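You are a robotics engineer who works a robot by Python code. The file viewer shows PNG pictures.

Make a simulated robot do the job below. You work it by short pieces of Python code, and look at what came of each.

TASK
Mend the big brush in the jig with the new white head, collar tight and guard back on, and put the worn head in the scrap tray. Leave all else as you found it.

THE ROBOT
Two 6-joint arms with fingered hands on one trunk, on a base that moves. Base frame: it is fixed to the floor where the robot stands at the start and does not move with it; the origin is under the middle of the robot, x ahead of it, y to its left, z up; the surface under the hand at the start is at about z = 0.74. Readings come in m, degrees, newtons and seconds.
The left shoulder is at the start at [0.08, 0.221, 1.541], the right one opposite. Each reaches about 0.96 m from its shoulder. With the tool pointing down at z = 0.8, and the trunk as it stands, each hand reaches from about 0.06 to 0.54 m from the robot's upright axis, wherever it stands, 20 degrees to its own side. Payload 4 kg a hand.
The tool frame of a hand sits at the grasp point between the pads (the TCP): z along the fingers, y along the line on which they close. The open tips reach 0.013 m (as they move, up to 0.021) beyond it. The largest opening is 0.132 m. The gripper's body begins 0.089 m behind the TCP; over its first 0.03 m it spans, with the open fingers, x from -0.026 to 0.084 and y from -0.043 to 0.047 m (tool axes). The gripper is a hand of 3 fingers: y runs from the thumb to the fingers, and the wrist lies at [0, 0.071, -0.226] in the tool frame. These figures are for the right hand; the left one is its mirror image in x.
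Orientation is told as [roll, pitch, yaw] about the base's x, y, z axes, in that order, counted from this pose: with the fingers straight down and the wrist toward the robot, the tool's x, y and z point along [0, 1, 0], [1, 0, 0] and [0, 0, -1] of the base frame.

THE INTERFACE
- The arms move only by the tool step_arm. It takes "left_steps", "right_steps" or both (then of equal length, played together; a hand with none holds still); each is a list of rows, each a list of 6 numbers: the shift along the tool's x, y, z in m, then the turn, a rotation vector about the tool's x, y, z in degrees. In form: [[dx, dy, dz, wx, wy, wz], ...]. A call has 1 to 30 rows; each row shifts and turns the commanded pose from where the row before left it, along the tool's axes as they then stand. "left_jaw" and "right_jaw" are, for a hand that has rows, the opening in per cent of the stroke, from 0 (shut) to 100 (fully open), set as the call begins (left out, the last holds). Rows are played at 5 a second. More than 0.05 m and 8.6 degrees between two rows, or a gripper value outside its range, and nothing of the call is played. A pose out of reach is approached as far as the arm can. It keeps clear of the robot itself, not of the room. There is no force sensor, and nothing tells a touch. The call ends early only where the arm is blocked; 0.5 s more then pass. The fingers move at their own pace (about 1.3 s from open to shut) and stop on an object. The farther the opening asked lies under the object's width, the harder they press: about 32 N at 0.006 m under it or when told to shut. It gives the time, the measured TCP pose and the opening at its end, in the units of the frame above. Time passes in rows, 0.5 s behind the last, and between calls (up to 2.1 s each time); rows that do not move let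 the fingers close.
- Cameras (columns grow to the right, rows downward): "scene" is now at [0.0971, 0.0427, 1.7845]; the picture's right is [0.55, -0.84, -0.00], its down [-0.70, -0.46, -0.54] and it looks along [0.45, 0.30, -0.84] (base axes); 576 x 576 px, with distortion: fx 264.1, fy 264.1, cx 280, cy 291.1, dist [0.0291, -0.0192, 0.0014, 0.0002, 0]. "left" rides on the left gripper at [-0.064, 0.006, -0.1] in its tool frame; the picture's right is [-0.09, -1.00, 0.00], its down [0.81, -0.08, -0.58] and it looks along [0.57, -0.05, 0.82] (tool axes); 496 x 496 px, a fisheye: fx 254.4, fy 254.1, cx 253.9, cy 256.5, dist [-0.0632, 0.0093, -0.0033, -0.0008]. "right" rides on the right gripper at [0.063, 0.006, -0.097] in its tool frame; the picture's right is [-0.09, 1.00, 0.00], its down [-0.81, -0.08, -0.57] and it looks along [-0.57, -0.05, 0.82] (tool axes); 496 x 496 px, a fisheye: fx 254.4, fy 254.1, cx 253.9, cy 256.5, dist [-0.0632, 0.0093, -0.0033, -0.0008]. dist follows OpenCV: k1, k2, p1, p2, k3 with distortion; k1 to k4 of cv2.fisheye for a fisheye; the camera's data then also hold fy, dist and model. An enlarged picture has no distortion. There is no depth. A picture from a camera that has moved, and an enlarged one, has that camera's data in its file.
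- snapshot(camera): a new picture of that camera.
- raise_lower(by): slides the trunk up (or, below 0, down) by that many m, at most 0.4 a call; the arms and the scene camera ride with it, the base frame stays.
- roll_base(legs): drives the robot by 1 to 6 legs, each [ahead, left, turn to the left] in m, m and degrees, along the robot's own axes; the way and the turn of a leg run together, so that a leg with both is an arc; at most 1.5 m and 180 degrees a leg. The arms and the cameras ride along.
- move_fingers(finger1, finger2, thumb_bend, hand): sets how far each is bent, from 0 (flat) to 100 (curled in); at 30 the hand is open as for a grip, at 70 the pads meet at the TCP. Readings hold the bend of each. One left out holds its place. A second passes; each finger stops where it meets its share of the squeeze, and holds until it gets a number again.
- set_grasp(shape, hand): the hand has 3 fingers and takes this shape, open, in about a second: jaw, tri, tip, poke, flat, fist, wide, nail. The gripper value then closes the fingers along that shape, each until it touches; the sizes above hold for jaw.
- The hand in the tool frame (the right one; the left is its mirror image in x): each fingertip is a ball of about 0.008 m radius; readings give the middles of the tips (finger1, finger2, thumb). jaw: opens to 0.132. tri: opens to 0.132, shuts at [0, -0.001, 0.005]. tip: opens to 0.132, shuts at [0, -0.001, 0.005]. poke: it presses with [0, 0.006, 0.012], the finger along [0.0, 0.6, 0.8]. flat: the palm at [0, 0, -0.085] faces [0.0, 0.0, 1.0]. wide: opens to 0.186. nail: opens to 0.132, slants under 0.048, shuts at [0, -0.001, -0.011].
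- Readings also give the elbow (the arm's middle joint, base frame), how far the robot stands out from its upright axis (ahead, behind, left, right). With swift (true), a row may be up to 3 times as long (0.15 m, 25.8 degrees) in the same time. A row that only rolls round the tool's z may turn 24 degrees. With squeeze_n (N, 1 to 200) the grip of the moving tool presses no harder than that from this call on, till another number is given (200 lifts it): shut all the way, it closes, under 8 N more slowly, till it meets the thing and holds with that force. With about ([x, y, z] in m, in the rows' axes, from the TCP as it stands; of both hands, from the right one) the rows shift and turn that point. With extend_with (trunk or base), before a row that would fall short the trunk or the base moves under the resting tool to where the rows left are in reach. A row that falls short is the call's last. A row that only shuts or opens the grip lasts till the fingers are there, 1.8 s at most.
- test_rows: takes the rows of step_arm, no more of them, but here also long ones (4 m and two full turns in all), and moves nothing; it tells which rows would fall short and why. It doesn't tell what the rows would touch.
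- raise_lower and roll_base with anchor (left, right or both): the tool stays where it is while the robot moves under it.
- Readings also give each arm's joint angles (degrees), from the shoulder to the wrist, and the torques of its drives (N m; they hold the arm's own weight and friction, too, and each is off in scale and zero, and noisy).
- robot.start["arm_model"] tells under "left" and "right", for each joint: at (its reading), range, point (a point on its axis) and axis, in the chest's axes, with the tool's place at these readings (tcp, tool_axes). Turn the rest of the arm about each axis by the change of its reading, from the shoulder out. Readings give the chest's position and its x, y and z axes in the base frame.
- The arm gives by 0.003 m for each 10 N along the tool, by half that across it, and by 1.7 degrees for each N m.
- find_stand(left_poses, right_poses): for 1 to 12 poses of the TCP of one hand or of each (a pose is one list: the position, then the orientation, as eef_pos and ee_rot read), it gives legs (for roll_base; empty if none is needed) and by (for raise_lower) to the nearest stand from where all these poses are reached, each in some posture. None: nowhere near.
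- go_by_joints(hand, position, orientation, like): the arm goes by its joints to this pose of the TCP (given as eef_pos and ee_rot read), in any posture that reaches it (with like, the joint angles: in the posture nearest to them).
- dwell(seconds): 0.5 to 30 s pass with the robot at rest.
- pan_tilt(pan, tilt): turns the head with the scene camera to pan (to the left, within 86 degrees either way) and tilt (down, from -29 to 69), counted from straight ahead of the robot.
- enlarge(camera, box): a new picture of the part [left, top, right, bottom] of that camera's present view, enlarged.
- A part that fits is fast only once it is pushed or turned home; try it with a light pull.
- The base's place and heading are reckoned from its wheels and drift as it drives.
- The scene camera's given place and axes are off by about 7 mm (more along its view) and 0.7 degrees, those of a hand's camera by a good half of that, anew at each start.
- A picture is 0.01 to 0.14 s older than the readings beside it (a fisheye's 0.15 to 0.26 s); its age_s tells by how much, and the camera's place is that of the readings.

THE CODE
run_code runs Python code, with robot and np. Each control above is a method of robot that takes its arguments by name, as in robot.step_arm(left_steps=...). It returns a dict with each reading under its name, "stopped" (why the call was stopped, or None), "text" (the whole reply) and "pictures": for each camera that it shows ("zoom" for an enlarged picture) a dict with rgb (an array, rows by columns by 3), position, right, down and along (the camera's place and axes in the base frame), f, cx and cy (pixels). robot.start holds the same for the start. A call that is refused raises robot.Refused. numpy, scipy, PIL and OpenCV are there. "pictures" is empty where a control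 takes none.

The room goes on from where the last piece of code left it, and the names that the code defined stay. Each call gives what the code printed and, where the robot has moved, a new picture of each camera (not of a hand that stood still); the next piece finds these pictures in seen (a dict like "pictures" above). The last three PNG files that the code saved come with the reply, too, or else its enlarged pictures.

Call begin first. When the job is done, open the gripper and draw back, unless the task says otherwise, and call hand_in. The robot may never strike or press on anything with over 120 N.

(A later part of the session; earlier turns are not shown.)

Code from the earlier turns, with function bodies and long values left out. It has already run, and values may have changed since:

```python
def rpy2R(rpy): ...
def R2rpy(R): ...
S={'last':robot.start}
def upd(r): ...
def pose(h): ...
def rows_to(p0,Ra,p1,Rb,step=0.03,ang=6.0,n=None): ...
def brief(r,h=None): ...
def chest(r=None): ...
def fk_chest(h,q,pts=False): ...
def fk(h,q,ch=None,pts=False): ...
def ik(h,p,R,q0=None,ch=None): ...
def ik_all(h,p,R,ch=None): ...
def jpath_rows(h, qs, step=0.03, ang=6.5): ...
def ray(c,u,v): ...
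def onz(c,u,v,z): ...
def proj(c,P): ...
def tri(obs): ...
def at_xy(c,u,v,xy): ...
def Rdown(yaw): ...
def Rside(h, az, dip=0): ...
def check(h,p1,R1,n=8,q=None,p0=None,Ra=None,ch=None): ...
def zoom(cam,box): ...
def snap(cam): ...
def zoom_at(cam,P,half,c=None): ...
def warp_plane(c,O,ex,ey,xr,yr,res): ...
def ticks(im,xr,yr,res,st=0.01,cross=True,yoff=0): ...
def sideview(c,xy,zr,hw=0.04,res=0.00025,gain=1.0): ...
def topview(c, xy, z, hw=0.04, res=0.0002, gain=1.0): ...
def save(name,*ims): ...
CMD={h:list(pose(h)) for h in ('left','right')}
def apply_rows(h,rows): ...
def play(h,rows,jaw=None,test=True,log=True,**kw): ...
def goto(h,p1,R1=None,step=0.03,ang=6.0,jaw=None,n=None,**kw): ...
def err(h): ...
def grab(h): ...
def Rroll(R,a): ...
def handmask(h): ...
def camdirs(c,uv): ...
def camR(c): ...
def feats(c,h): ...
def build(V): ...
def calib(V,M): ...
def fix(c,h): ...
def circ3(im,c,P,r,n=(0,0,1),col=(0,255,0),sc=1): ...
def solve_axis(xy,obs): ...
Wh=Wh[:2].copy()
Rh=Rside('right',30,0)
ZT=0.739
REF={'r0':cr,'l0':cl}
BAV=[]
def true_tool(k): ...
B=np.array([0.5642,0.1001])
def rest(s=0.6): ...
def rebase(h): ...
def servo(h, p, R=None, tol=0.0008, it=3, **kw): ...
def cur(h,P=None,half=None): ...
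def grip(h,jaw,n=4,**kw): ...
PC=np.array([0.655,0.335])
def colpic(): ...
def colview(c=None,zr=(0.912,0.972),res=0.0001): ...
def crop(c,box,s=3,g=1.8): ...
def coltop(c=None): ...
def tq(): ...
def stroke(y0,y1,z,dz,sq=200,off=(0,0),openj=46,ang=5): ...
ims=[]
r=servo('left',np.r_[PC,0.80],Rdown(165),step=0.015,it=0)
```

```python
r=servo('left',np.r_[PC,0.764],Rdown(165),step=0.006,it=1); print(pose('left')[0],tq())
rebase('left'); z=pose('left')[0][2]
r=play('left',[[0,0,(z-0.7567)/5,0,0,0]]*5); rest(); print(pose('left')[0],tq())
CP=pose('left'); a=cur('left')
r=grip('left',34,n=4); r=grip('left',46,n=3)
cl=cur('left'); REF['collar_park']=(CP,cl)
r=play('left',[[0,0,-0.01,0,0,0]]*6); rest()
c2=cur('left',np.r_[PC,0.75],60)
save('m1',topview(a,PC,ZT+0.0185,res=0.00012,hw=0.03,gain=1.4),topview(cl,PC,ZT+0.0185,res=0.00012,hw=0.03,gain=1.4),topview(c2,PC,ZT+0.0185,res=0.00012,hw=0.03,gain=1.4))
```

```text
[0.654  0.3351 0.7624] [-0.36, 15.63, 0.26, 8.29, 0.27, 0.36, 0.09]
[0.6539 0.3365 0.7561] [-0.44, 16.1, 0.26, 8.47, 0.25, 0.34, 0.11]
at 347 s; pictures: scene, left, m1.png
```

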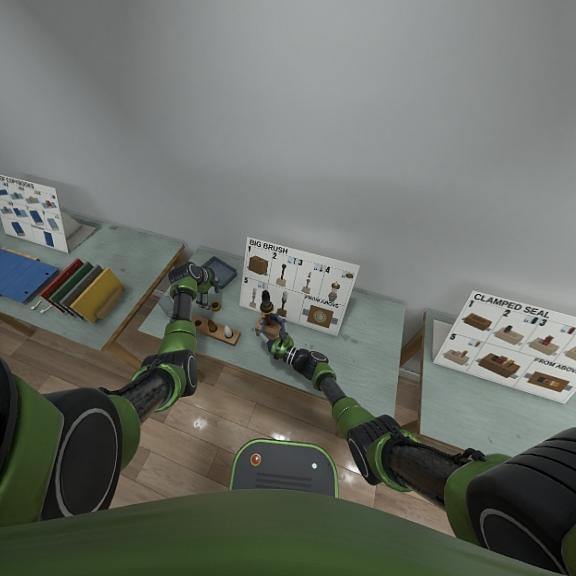

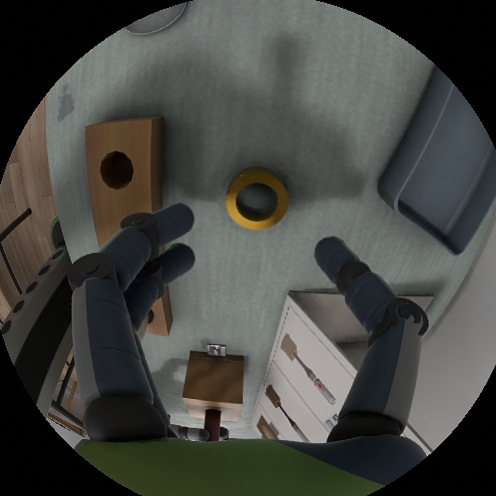

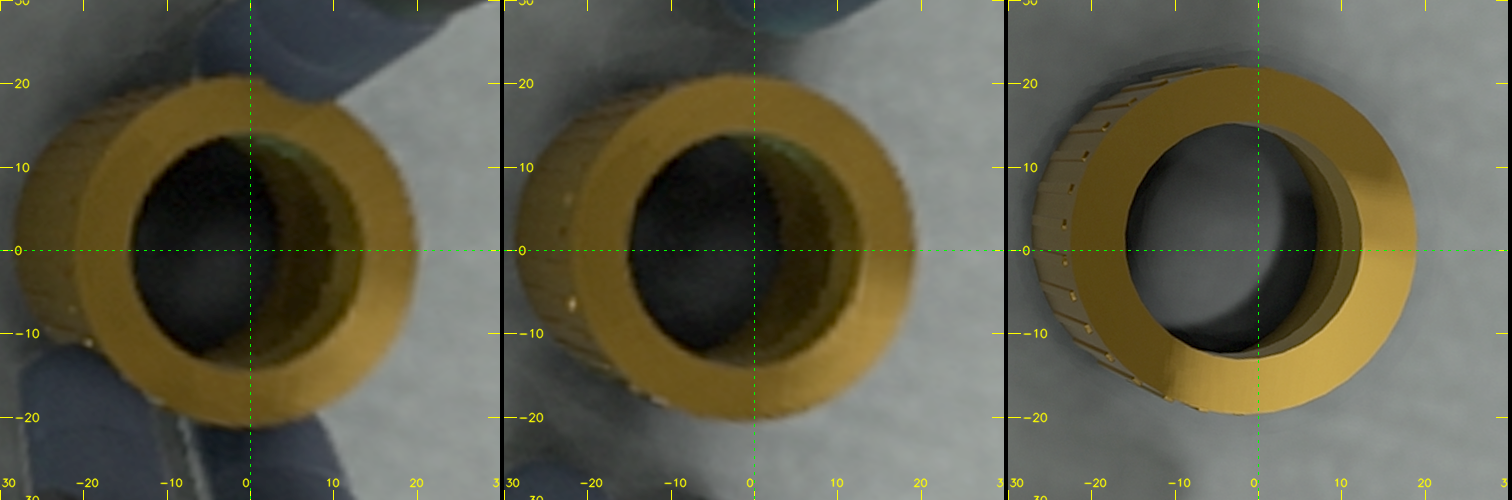

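```python
rebase('left')
r=goto('left',np.r_[0.64,0.33,0.95],Rdown(160))
r=goto('left',np.r_[0.59,0.24,1.07],Rdown(145))
r=goto('left',np.r_[B,1.06],Rdown(125),jaw=40); rest()
r=servo('left',np.r_[B,0.974],Rdown(125),step=0.012,it=2); brief(r,'left')
for bx in ([190,10,290,110],[200,20,280,100],[170,0,310,140]):
    c=zoom('right',bx); print(bx,c['f'],c['cx'],c['cy'])
```

```text
left pos [0.5642, 0.0995, 0.9732] rot [-0.2, 0.0, 125.1] w 0.0518 j [-8.3, 12.9, 0.0, 103.1, 27.9, -86.2, 138.8] tq [-0.21, 11.32, 0.0, 8.48, 0.38, 0.35, 0.11]
t 358.1 stopped None
[190, 10, 290, 110] 444.0 294.8 792.9
[200, 20, 280, 100] 591.4 303.9 928.7
[170, 0, 310, 140] 192.4 412.4 412.4
at 358 s; pictures: scene, left, 546_zoom.png, 547_zoom.png, 548_zoom.png
```

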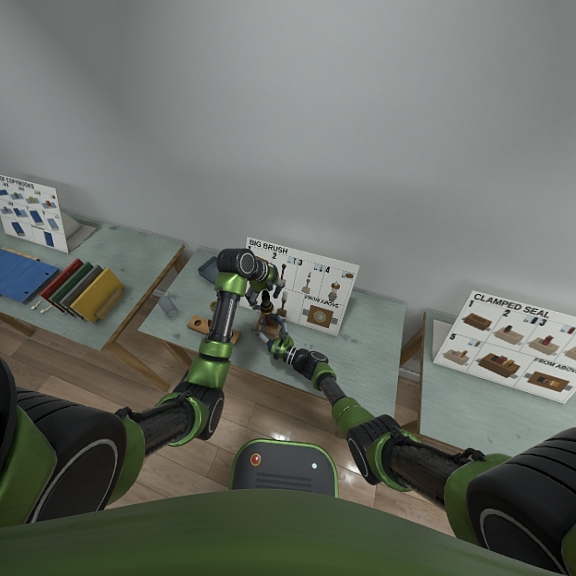

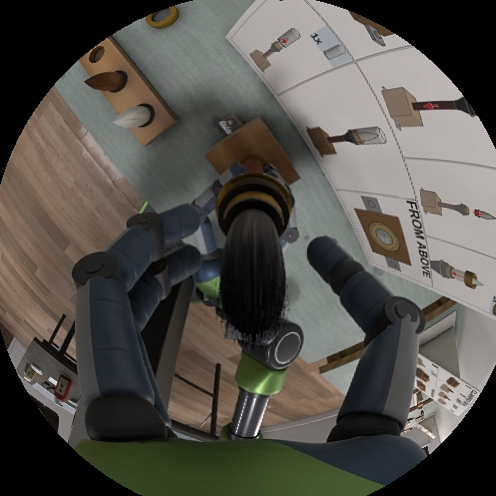

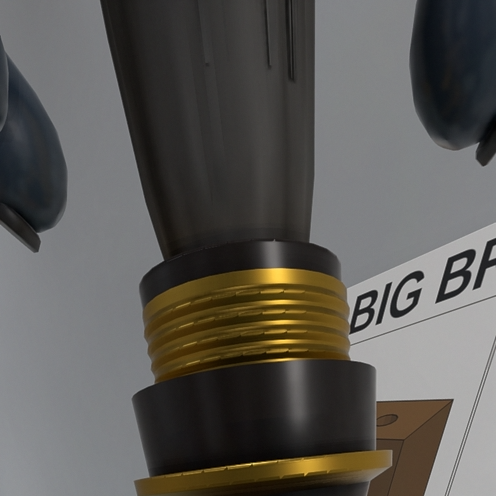

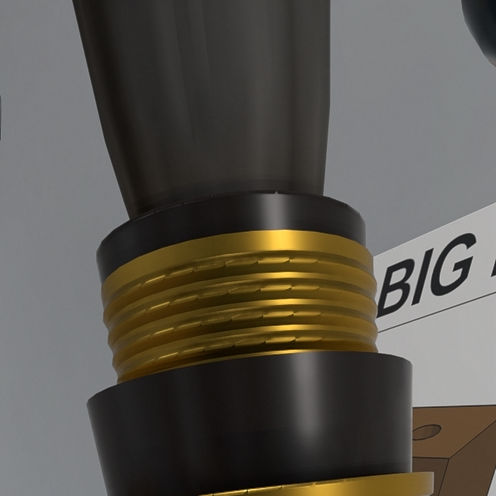

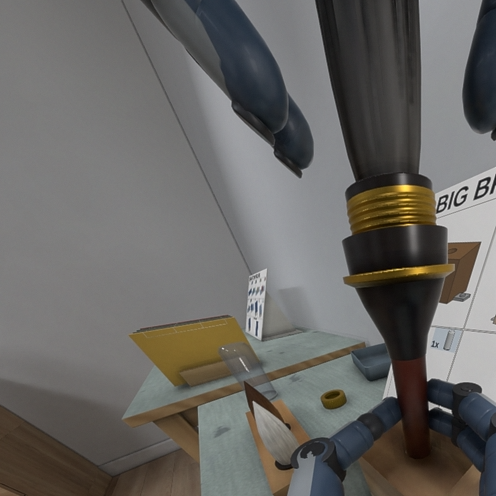

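```python
COLBOX=[185,10,290,115]
REF['head_seated']=colpic(); CAMR=dict(REF['head_seated'])
r=grip('left',26); r=grip('left',0,n=5,squeeze_n=20); print(r['left_grip_width'],r['left_fingertips']); brief(r,'left')
REF['head_grasp']=(pose('left'),r['left_fingertips'],cur('left'))
ims=[colview(res=0.00014)]
for dz in (0.004,0.006,0.008):
    r=goto('left',CMD['left'][0]+[0,0,dz],n=4); rest(); print(pose('left')[0],tq(),S['last']['left_fingertips']); ims.append(colview(res=0.00014))
save('m1',*ims)
```

```text
0.0187 [[-0.0116, 0.0166, 0.0054], [0.0119, 0.0174, 0.0056], [-0.0002, -0.0157, 0.0028]]
left pos [0.5641, 0.0995, 0.9731] rot [-0.2, 0.0, 125.1] w 0.0187 j [-8.3, 12.9, 0.0, 103.1, 27.9, -86.3, 138.8] tq [-0.41, 11.51, 0.02, 8.36, 0.4, 0.41, 0.1]
t 362.6 stopped None
[0.5623 0.0994 0.9765] [-0.56, 11.8, 0.05, 8.38, 0.38, 0.4, 0.1] [[-0.0116, 0.0166, 0.0054], [0.0119, 0.0174, 0.0056], [-0.0002, -0.0157, 0.0028]]
[0.5635 0.0988 0.9823] [-0.58, 11.73, 0.19, 8.22, 0.43, 0.33, 0.18] [[-0.0116, 0.0166, 0.0054], [0.0118, 0.016, 0.0047], [-0.0002, -0.0157, 0.0028]]
[0.5636 0.0981 0.9895] [-0.6, 12.04, 0.19, 8.26, 0.33, 0.38, 0.12] [[-0.0116, 0.0166, 0.0054], [0.0118, 0.016, 0.0047], [-0.0002, -0.0157, 0.0028]]
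at 368 s; pictures: scene, left, m1.png
```

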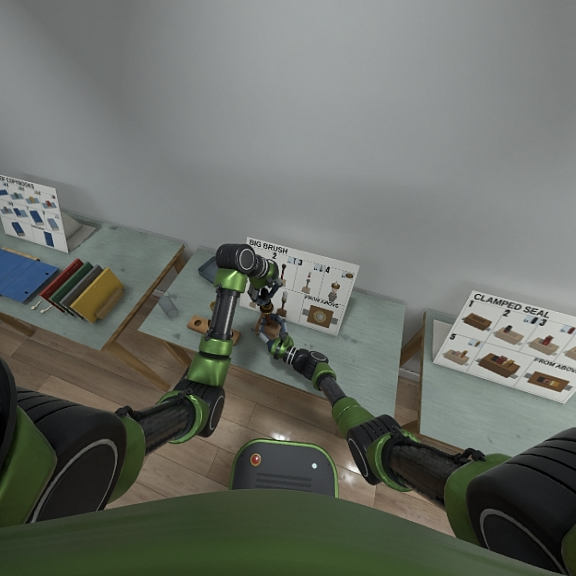

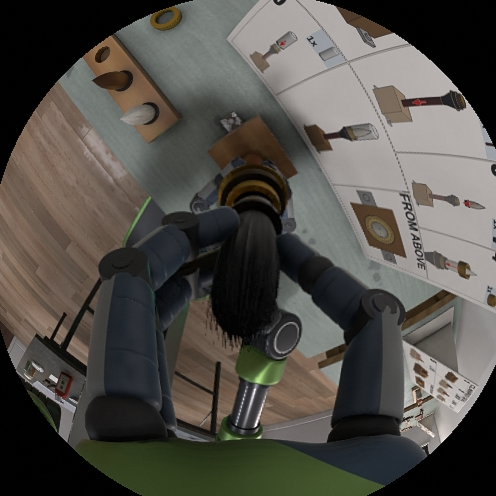

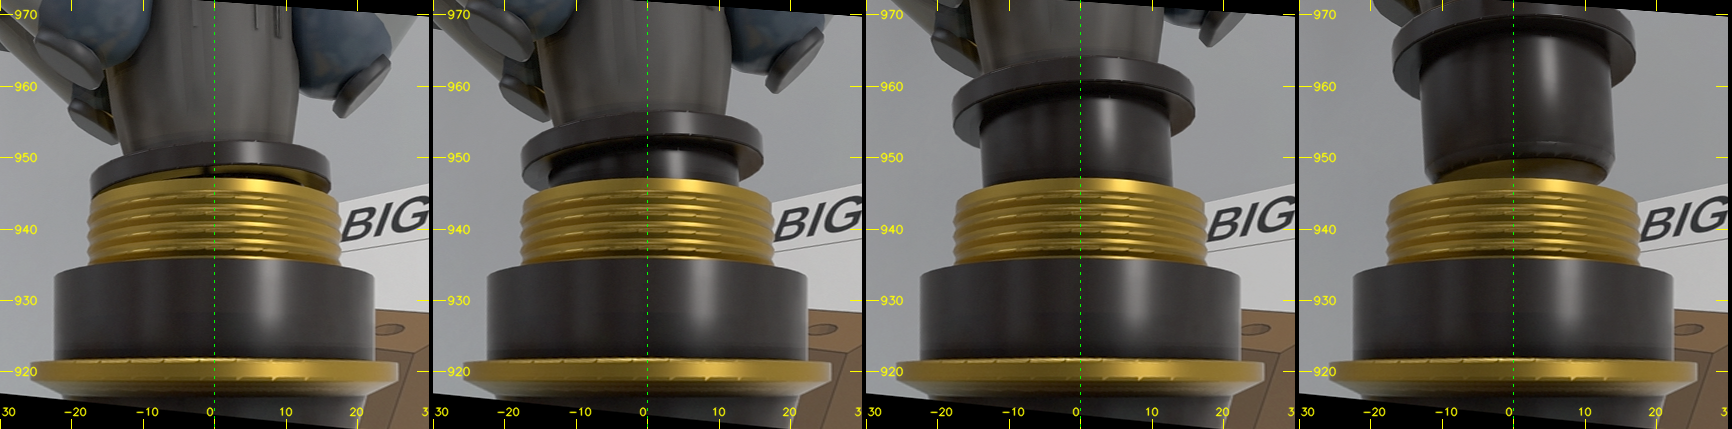

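```python
r=goto('left',CMD['left'][0]+[0,0,0.06],step=0.012); rest()
HOLD=pose('right')
r=grip('right',20); r=grip('right',45,n=3)
rebase('right'); r=goto('right',CMD['right'][0]-0.10*Rh[:,2],step=0.02)
r=goto('right',CMD['right'][0]+[0,0,0.07],step=0.02); rest(); brief(S['last'])
sock=cur('right',np.r_[B,0.94],35)
# tray corners
im=warp_plane(BAV[5],[0,0,ZT+0.003],[0,-1,0],[1,0,0],(-0.5,-0.24),(0.72,0.96),0.0004)
save('m1',ticks(im,(-0.5,-0.24),(0.72,0.96),0.0004,st=0.02,cross=False),sock['rgb'])
c0,C0=chest()
for dz in (-0.1,-0.15,-0.2):
  for az,dip in ((30,45),(45,40),(55,35)):
    ch=(c0+[0,0,dz],C0); q,e=ik('left',np.array([0.825,0.36,0.778]),Rside('left',az,dip),[10,40,0,40,30,-40,90],ch)
    print(dz,az,dip,np.round(q),round(e,3),np.round(fk('left',q,ch,True)[2][3:],3).tolist())
```

```text
left pos [0.5647, 0.099, 1.0505] rot [-0.3, 0.0, 125.0] w 0.0178 j [-8.3, 18.1, 0.0, 109.9, 28.0, -96.9, 144.5] tq [-0.2, 12.53, 0.07, 7.79, 0.3, 0.42, 0.1]
right pos [0.4728, 0.0498, 0.9182] rot [89.8, 0.3, -59.8] w 0.0587 j [-22.4, -14.8, 0.0, 85.3, 106.9, -50.8, -25.3] tq [-0.06, 8.16, 0.28, 7.29, 0.5, -0.54, 0.02]
t 377.9 stopped None
-0.1 30 45 [ 12.  41.   0.  31.  57. -32.  51.] 0.0 [[0.346, 0.276, 1.082], [0.436, 0.295, 1.012], [0.651, 0.341, 0.938], [0.707, 0.321, 0.9]]
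-0.1 45 40 [  7.  41.   0.  28.  44. -12.  71.] 0.0 [[0.35, 0.251, 1.082], [0.437, 0.262, 1.007], [0.653, 0.288, 0.923], [0.714, 0.285, 0.888]]
-0.1 55 35 [  4.  44.   0.  20. -55.  -3. 172.] 0.062 [[0.366, 0.239, 1.099], [0.448, 0.245, 1.017], [0.657, 0.259, 0.916], [0.719, 0.266, 0.883]]
-0.15 30 45 [ 12.  36.   0.  49.  43. -40.  68.] 0.0 [[0.322, 0.271, 1.009], [0.425, 0.293, 0.96], [0.651, 0.341, 0.938], [0.707, 0.321, 0.9]]
-0.15 45 40 [  7.  34.   0.  48.  21. -24.  95.] 0.0 [[0.321, 0.248, 1.004], [0.424, 0.26, 0.953], [0.653, 0.288, 0.923], [0.714, 0.285, 0.888]]
-0.15 55 35 [  3.  37.   0.  41. -22. -15. 139.] 0.0 [[0.335, 0.232, 1.015], [0.434, 0.237, 0.956], [0.661, 0.249, 0.907], [0.723, 0.259, 0.877]]
-0.2 30 45 [ 12.  34.   0.  60.  37. -47.  77.] 0.0 [[0.315, 0.27, 0.953], [0.425, 0.293, 0.922], [0.651, 0.341, 0.938], [0.707, 0.321, 0.9]]
-0.2 45 40 [  7.  33.   0.  60.  15. -33. 101.] 0.0 [[0.312, 0.247, 0.947], [0.422, 0.26, 0.913], [0.653, 0.288, 0.923], [0.714, 0.285, 0.888]]
-0.2 55 35 [  3.  34.   0.  55. -13. -26. 129.] 0.0 [[0.32, 0.232, 0.953], [0.429, 0.237, 0.912], [0.661, 0.249, 0.907], [0.723, 0.259, 0.877]]
at 378 s; pictures: scene, right, left, m1.png
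```

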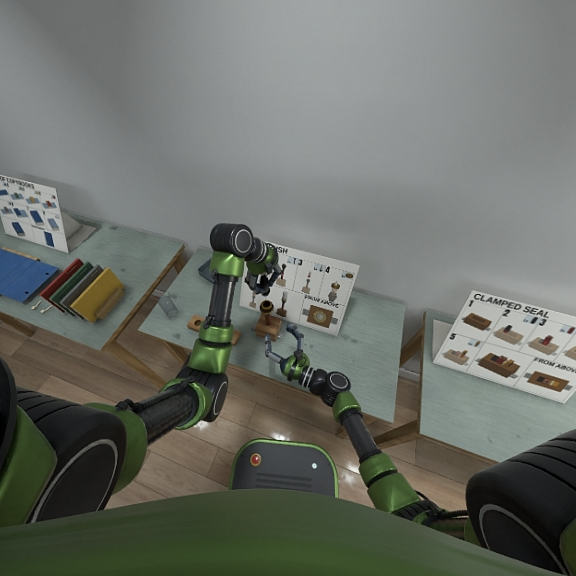

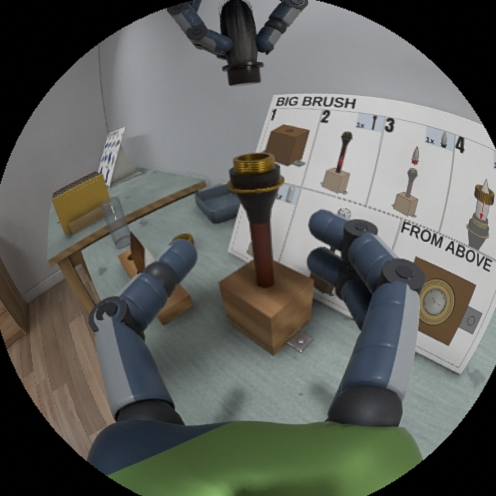

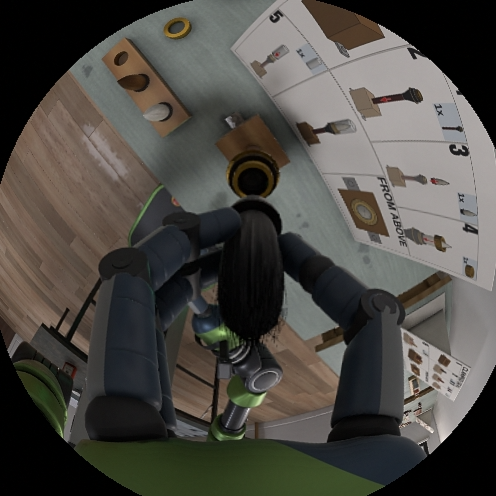

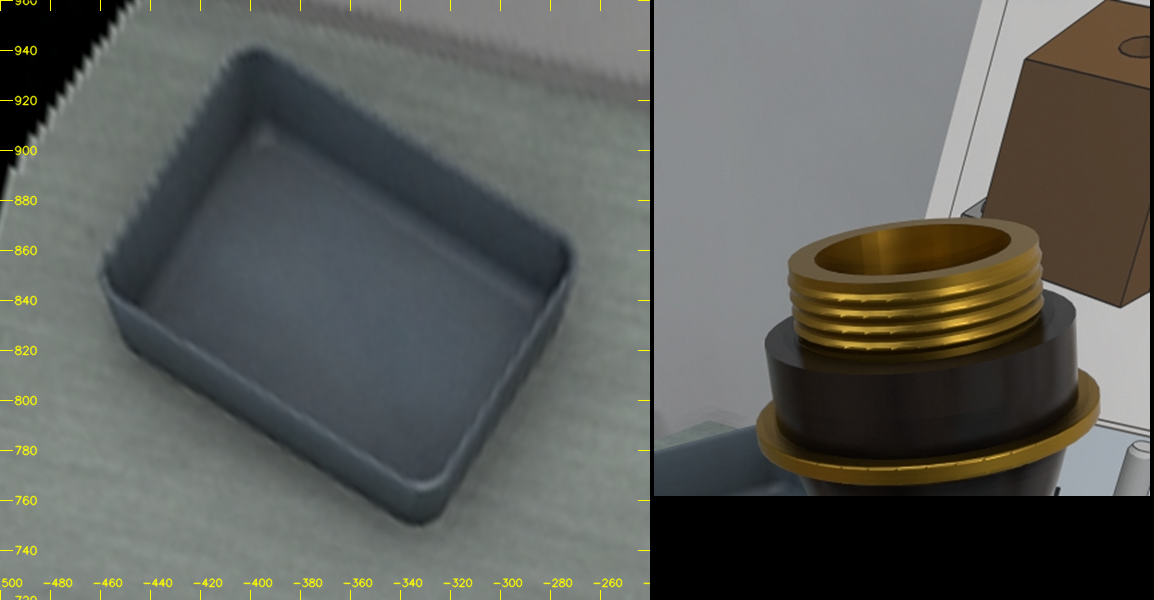

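```python
Rt=Rside('left',38,45)
rebase('left')
r=goto('left',[0.58,0.27,1.05],Rdown(128),step=0.025)
r=goto('left',[0.70,0.37,0.98],Rt,step=0.02); brief(r,'left')
r=upd(robot.raise_lower(by=-0.125,anchor='both')); rest(); brief(S['last']); print(S['last']['chest position'])
rebase('left'); rebase('right')
dirh=np.array([np.cos(np.radians(38)),np.sin(np.radians(38)),0])
stem_end=np.array([0.83,0.365,0.7525])+0.038*dirh
PTR=stem_end-0.047*Rt[:,2]; print(PTR)
check('left',PTR+[0,0,0.07],Rt,n=2); check('left',PTR,Rt,n=1)
r=goto('left',PTR+[0,0,0.07],Rt,step=0.02); rest(); brief(S['last'],'left')
cl=cur('left'); TRAYV=cl
im=warp_plane(cl,[0,0,ZT+0.003],[0,-1,0],[1,0,0],(-0.5,-0.24),(0.72,0.96),0.0004)
cs=zoom_at('scene',[0.80,0.33,0.85],55)
save('m1',ticks(im,(-0.5,-0.24),(0.72,0.96),0.0004,st=0.02,cross=False),cs['rgb'])
```

```text
left pos [0.6965, 0.3693, 0.9809] rot [-44.9, -0.2, 128.0] w 0.0181 j [13.2, 12.7, 0.0, 93.4, 25.8, -54.4, 92.6] tq [-0.9, 12.18, 0.22, 8.86, 0.14, 0.8, -0.07]
t 382.9 stopped None
left pos [0.6968, 0.3691, 0.981] rot [-45.1, -0.3, 128.0] w 0.0181 j [13.1, 19.1, 0.0, 106.4, 21.8, -72.2, 101.3] tq [-0.32, 13.32, 0.2, 8.15, 0.18, 0.84, -0.03]
right pos [0.4733, 0.051, 0.9188] rot [89.8, 0.3, -59.7] w 0.0587 j [-22.4, -19.8, 0.0, 110.9, 89.3, -47.9, 1.5] tq [-0.89, 6.04, -0.25, 8.77, 0.59, -0.01, -0.05]
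t 385.9 stopped None
[0.0018, 0.0003, 1.3159]
[0.8338 0.3679 0.7857]
   left [0.765 0.369 0.918] [ 12.  25.   0.  85.  23. -58.  97.] 0.0
   left [0.834 0.368 0.856] [ 10.  36.   0.  56.  29. -41.  88.] 0.0
   left [0.834 0.368 0.786] [ 10.  40.   0.  38.  41. -29.  74.] 0.0
left pos [0.8342, 0.3678, 0.8568] rot [-45.1, 0.3, 128.0] w 0.0181 j [10.3, 35.3, 0.0, 58.6, 28.5, -41.9, 88.5] tq [-0.37, 18.28, 0.17, 9.4, 0.17, 0.66, -0.02]
t 389.1 stopped None
at 389 s; pictures: scene, left, m1.png
```

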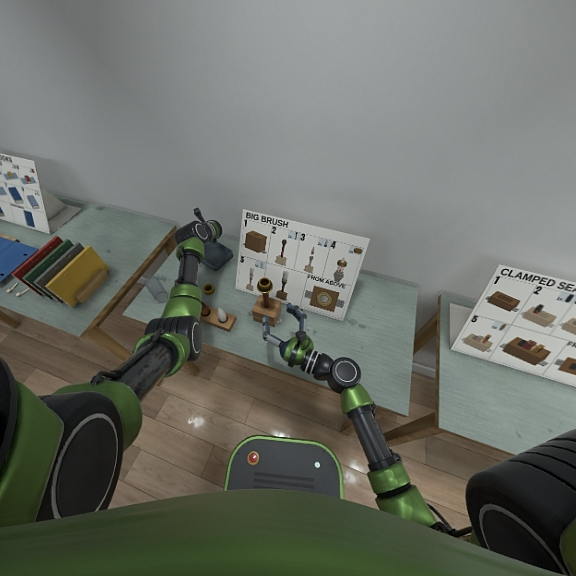

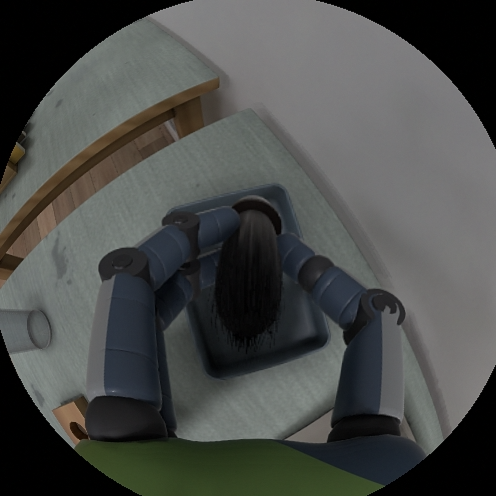

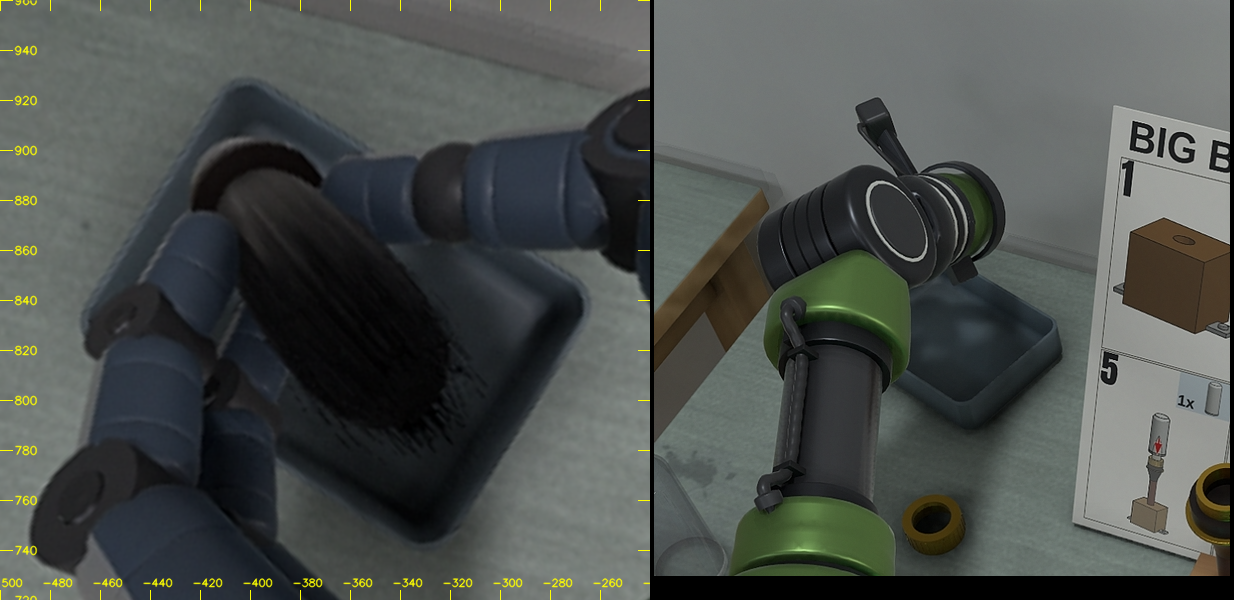

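```python
r=servo('left',PTR+[0,0,0.008],Rt,step=0.01,it=1); print(pose('left')[0],tq())
a=cur('left')
rebase('left'); z=pose('left')[0][2]
r=goto('left',CMD['left'][0]+[0,0,0.7845-z],n=5); rest(); print(pose('left')[0],tq())
b=cur('left')
r=grip('left',22,n=4); c=cur('left'); r=grip('left',36,n=4); rest(1.0); d=cur('left')
save('m1',*[crop(i,(130,130,380,420),1.6,1.6) for i in (a,b,c,d)])
```

```text
[0.8342 0.3674 0.7935] [-0.51, 18.91, 0.2, 8.68, 0.22, 0.64, -0.08]
[0.8355 0.3675 0.7831] [-0.46, 19.36, 0.25, 8.96, 0.15, 0.63, -0.01]
at 399 s; pictures: scene, left, m1.png
```

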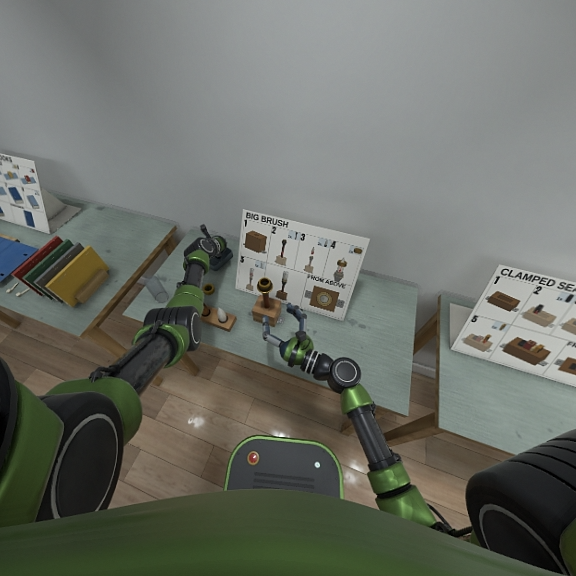

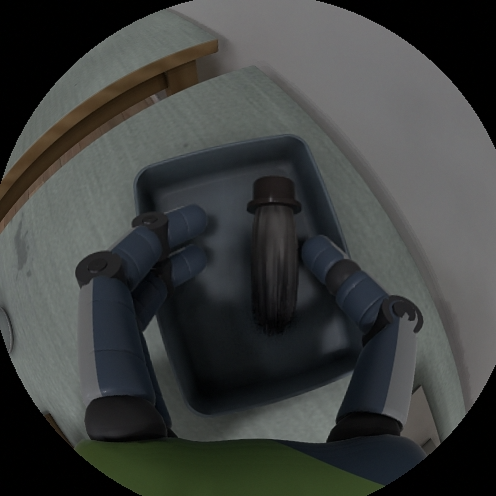

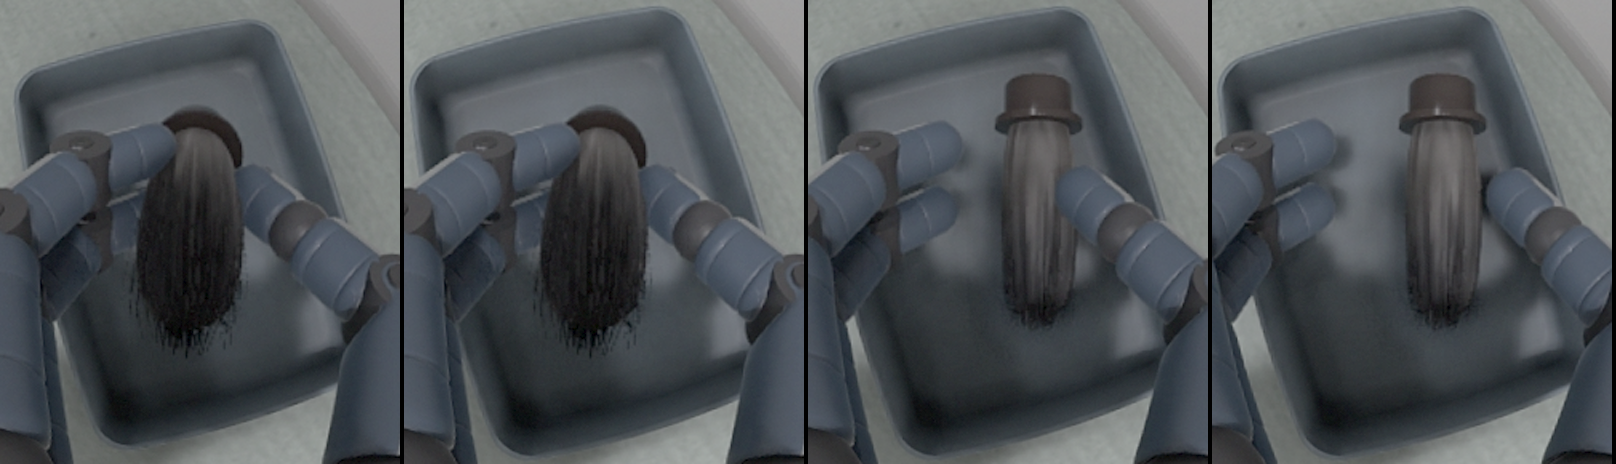

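```python
rebase('left')
r=goto('left',CMD['left'][0]+[-0.005,0,0.08],step=0.012)
r=goto('left',[0.70,0.37,0.98],Rt,step=0.025)
r=upd(robot.raise_lower(by=0.125,anchor='both')); rest(); print(S['last']['chest position'])
rebase('left'); rebase('right')
r=goto('left',[0.57,0.30,0.96],Rdown(150),step=0.025,jaw=40)
r=servo('left',np.r_[Wh,0.88],Rdown(163),step=0.02,it=1); brief(r)
cl=cur('left',np.r_[Wh,0.79],60); cr=cur('right',np.r_[Wh,0.80],45)
save('m1',topview(cl,Wh,0.766,res=0.00012,hw=0.03,gain=1.4),sideview(cr,Wh,(0.75,0.86),res=0.0002,hw=0.03,gain=1.3)[0],sideview(cl,Wh,(0.75,0.86),res=0.0002,hw=0.03,gain=1.3)[0])
```

```text
[0.0021, 0.0003, 1.4394]
left pos [0.5261, 0.2502, 0.8772] rot [-0.4, 0.0, 163.1] w 0.0525 j [7.2, 0.0, 0.0, 102.8, 16.4, -66.0, 154.0] tq [-0.45, 8.04, -0.01, 8.83, 0.18, 0.42, 0.12]
right pos [0.472, 0.0503, 0.9187] rot [89.8, 0.3, -59.6] w 0.0587 j [-22.3, -14.7, 0.0, 85.3, 106.8, -50.9, -25.2] tq [0.02, 6.8, 0.65, 7.84, 0.55, -0.55, -0.03]
t 412.7 stopped None
at 413 s; pictures: scene, left, m1.png
```

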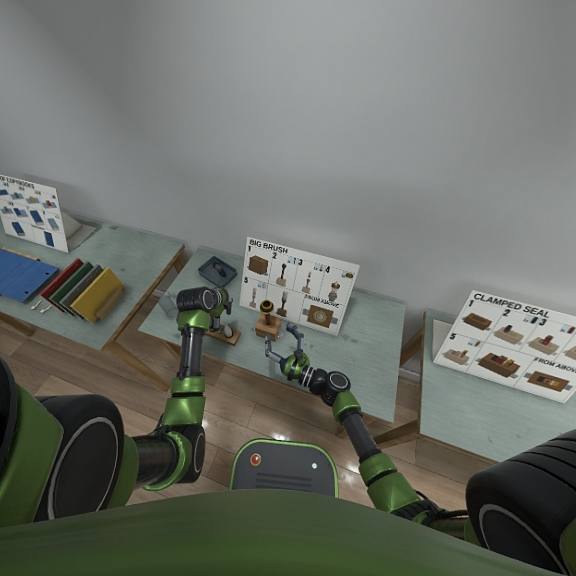

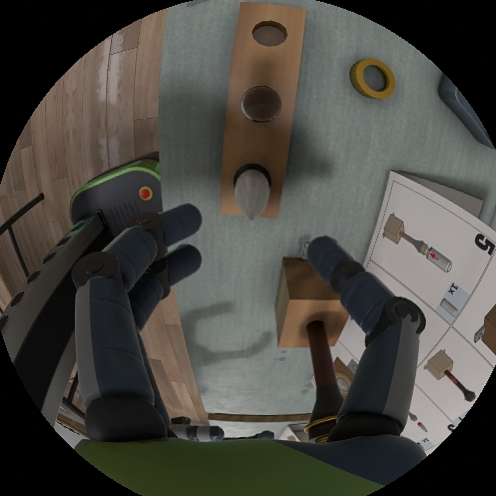

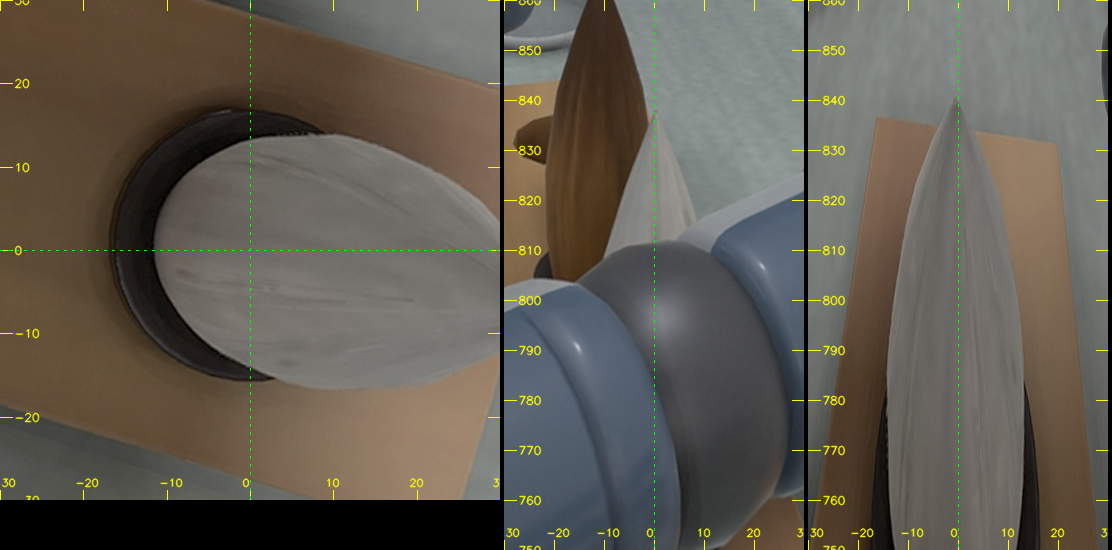

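```python
Wh=Wh+[0.0005,0]
r=servo('left',np.r_[Wh,0.791],Rdown(163),step=0.01,it=3); brief(r,'left')
a=cur('left')
r=grip('left',22,n=4); r=grip('left',0,n=8,squeeze_n=7); print(r['left_grip_width'],r['left_fingertips']); b=cur('left')
r=grip('left',0,n=4,squeeze_n=14); print(r['left_grip_width'],r['left_fingertips']); c=cur('left')
WG=pose('left')
r=goto('left',CMD['left'][0]+[0,0,0.024],step=0.004); rest(); d=cur('left'); print(pose('left')[0],tq())
save('m1',*[crop(i,(170,150,340,380),2.2,1.4) for i in (a,b,c,d)])
```

```text
left pos [0.5263, 0.2493, 0.7912] rot [-0.3, -0.1, 163.0] w 0.0525 j [7.2, 0.3, 0.0, 87.9, 19.1, -52.3, 148.9] tq [-0.44, 8.07, 0.27, 8.64, 0.23, 0.42, 0.11]
t 418.0 stopped None
0.0178 [[-0.0119, 0.016, 0.0053], [0.012, 0.0172, 0.0057], [0.0002, -0.0178, 0.0041]]
0.0181 [[-0.0119, 0.016, 0.0053], [0.0116, 0.0163, 0.0056], [0.0003, -0.0172, 0.0038]]
[0.5278 0.2491 0.8147] [-0.52, 8.44, 0.33, 8.74, 0.23, 0.47, 0.11]
at 427 s; pictures: scene, left, m1.png
```

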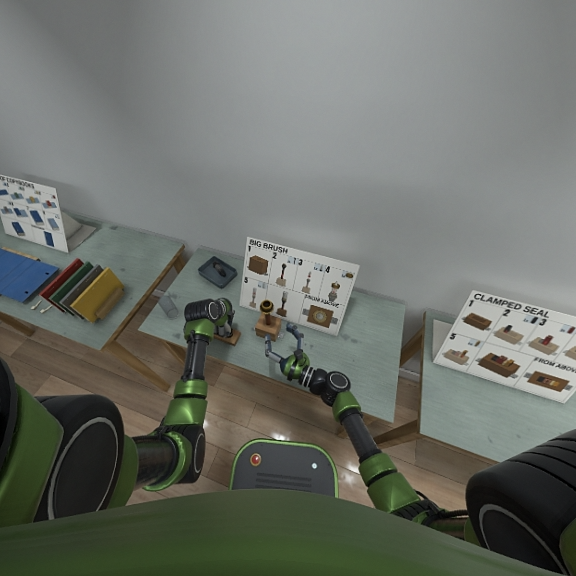

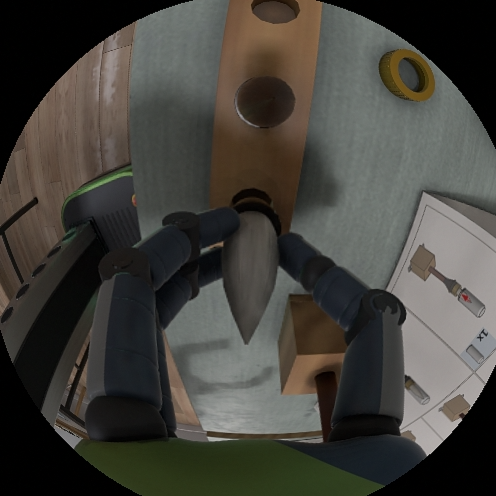

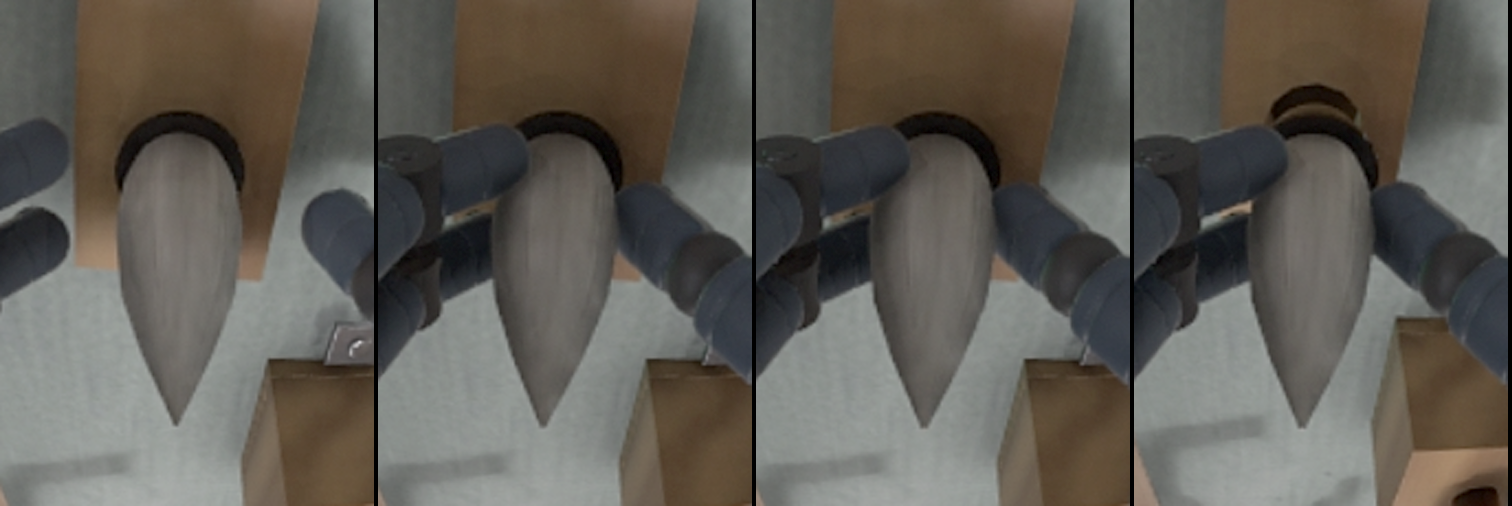

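```python
r=goto('left',np.r_[Wh+[0.003,0.01],0.90],step=0.015)
r=goto('left',np.r_[0.545,0.25,1.03],Rdown(150),step=0.025)
r=goto('left',np.r_[B,1.03],Rdown(130),step=0.02)
r=servo('left',np.r_[B,1.002],Rdown(125),step=0.008,it=2); brief(r,'left')
def camto(az,dist=0.045,z=0.885):
    R=Rside('right',az,0); rebase('right'); goto('right',np.r_[B,z]-dist*R[:,2],R,step=0.015,ang=5); rest(0.7)
camto(30)
cr=cur('right',np.r_[B,0.975],75); cl=cur('left',np.r_[B,0.95],45)
cr2=cur('right',np.r_[B,0.953],40)
save('m1',sideview(cr,B,(0.91,1.04),res=0.00018,hw=0.03,gain=1.3)[0],sideview(cr2,B,(0.925,0.985),res=0.0001,hw=0.025,gain=1.3)[0],topview(cl,B,0.9435,res=0.0001,hw=0.03,gain=1.4))
```

```text
left pos [0.5635, 0.0997, 1.002] rot [0.0, 0.0, 125.1] w 0.0176 j [-8.2, 14.7, 0.0, 105.9, 28.0, -90.5, 141.0] tq [-0.37, 12.15, 0.3, 8.09, 0.33, 0.43, 0.09]
t 437.6 stopped None
at 440 s; pictures: scene, right, left, m1.png
```

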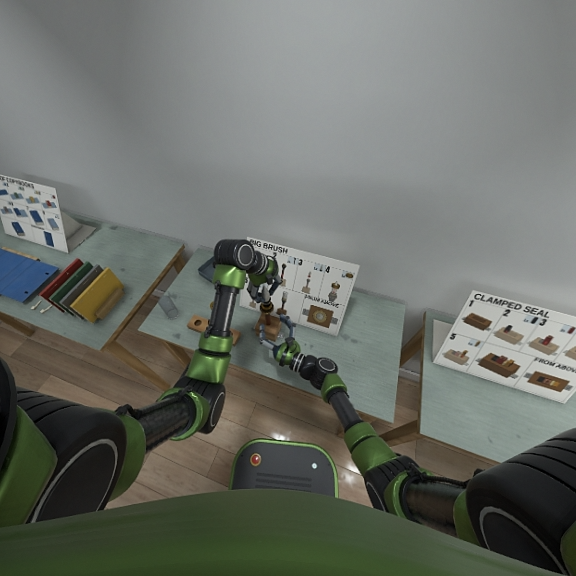

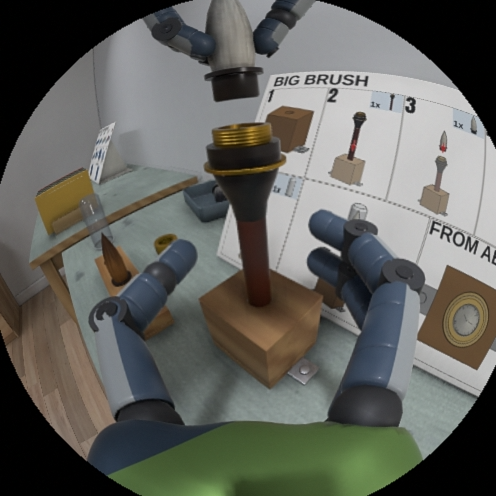

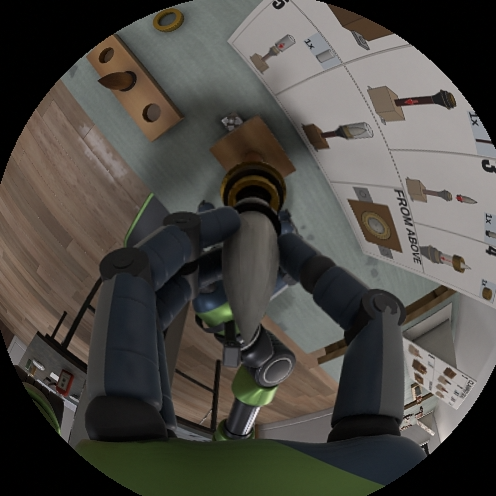

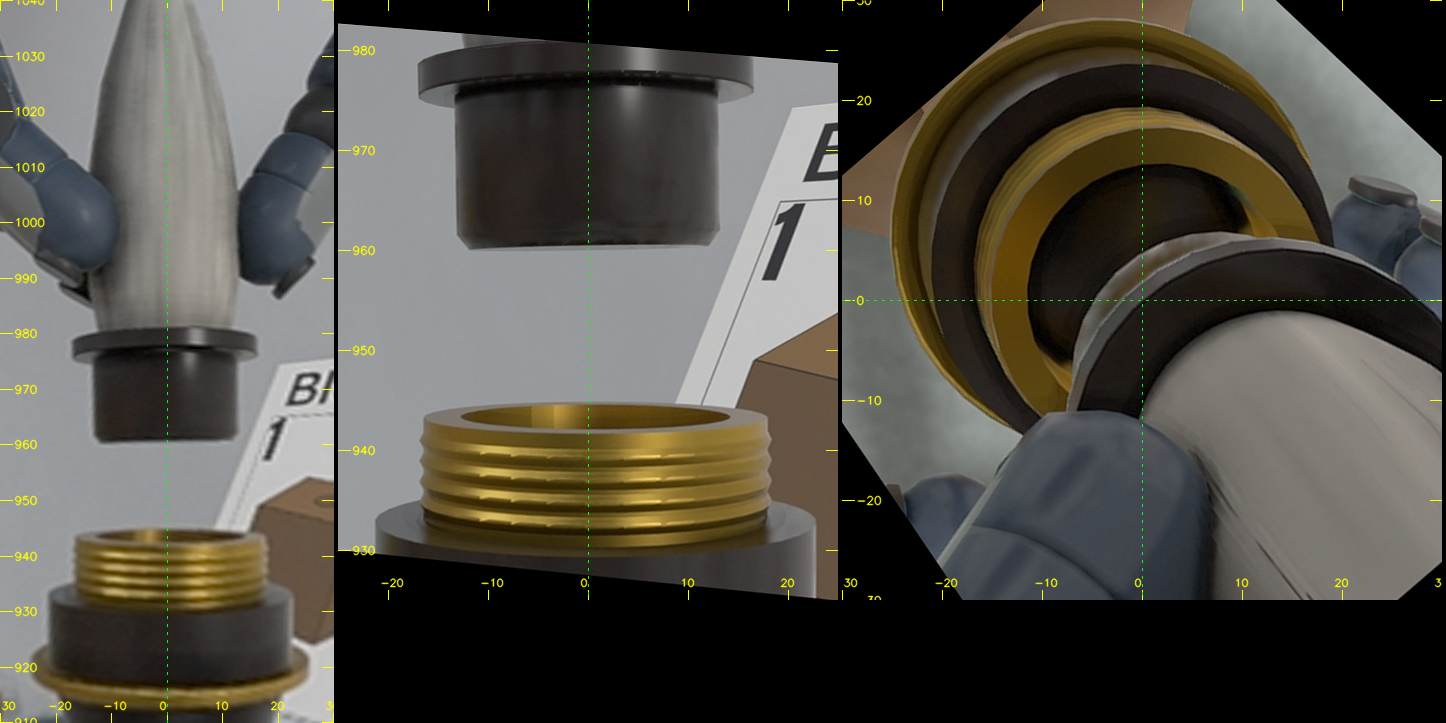

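```python
def arc_cam(az0,az1,dist=0.045,z=0.885):
    rebase('right'); p,R=CMD['right']; rows=[]
    n=int(np.ceil(abs(az1-az0)/5))
    for a in np.linspace(az0,az1,n+1)[1:]:
        R1=Rside('right',a,0); p1=np.r_[B,z]-dist*R1[:,2]; rows+=rows_to(p,R,p1,R1,n=1); p,R=p1,R1
    play('right',rows); rest(0.7)
exA=sideview(cr2,B,(0.925,0.985))[1]
arc_cam(30,60); brief(S['last'])
cr3=cur('right',np.r_[B,0.958],45); cr4=cur('right',np.r_[B,0.975],75)
im,exB=sideview(cr3,B,(0.925,0.985),res=0.0001,hw=0.025,gain=1.3); print(exA,exB)
save('m1',sideview(cr4,B,(0.91,1.04),res=0.00018,hw=0.03,gain=1.3)[0],im)
```

```text
left pos [0.5635, 0.0997, 1.002] rot [0.0, 0.1, 125.1] w 0.0176 j [-8.2, 14.6, 0.0, 106.1, 28.0, -90.5, 141.1] tq [-0.59, 11.98, 0.08, 8.06, 0.36, 0.41, 0.1]
right pos [0.5429, 0.0613, 0.8846] rot [89.8, -0.1, -29.9] w 0.0591 j [-7.2, 15.2, 0.0, 45.2, 88.3, -92.4, -29.8] tq [-0.66, 15.0, 0.38, 6.44, 0.87, -0.5, 0.0]
t 442.4 stopped None
[ 0.5496 -0.8354  0.    ] [ 0.8903 -0.4553  0.    ]
at 442 s; pictures: scene, right, m1.png
```

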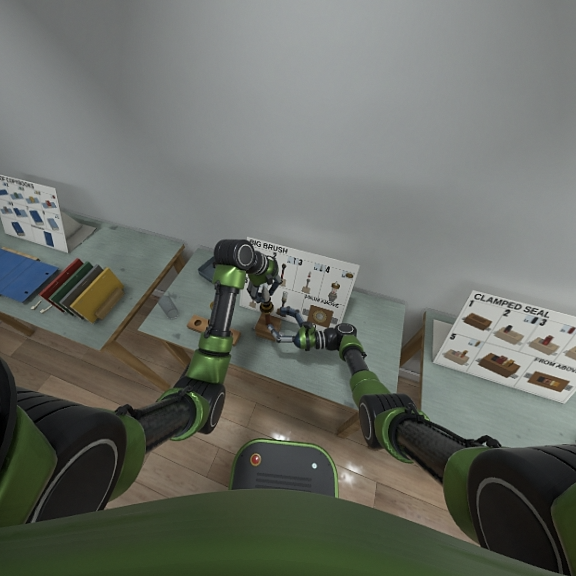

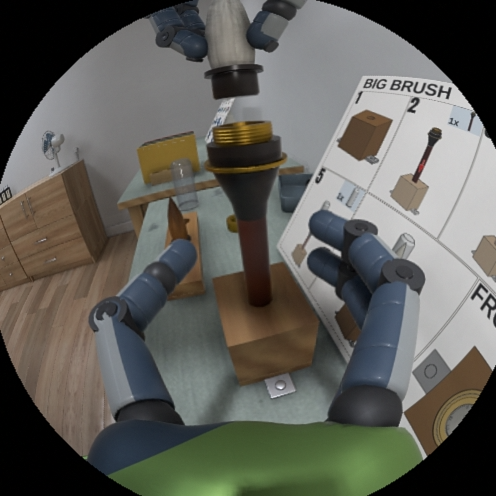

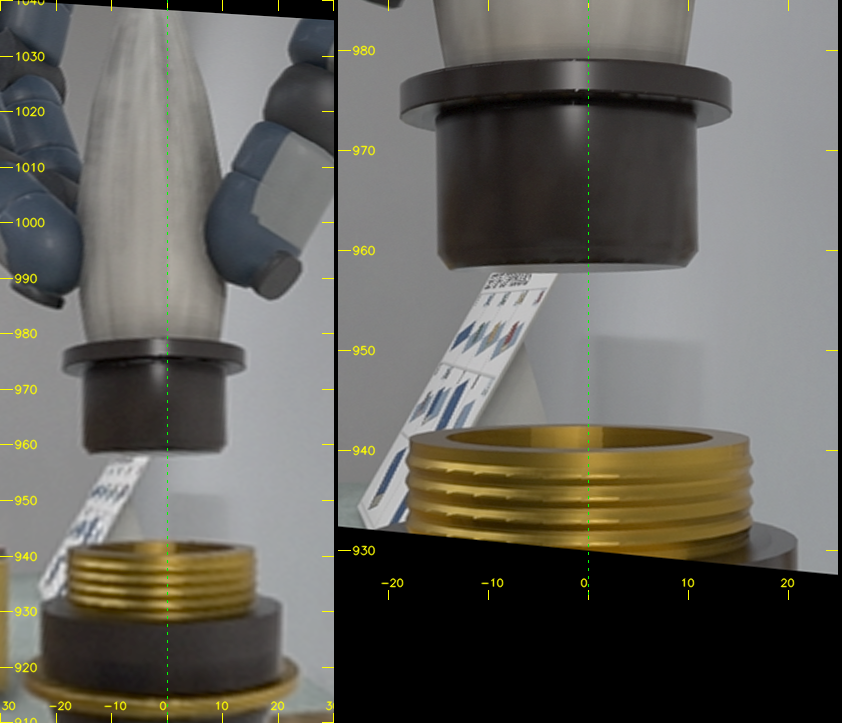

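```python
def sv(zr=(0.925,0.975),res=0.0001,hw=0.025,zc=0.953,half=42):
    return sideview(cur('right',np.r_[B,zc],half),B,zr,res=res,hw=hw,gain=1.3)[0]
r=goto('left',CMD['left'][0]+[0.00115,-0.00025,-0.0135],n=6); rest(); print(pose('left')[0],tq())
a=sv(); arc_cam(60,30); b=sv()
save('m1',a,b)
```

```text
[0.5646 0.0981 0.9896] [-0.33, 11.77, 0.01, 8.33, 0.37, 0.38, 0.11]
at 447 s; pictures: scene, right, left, m1.png
```

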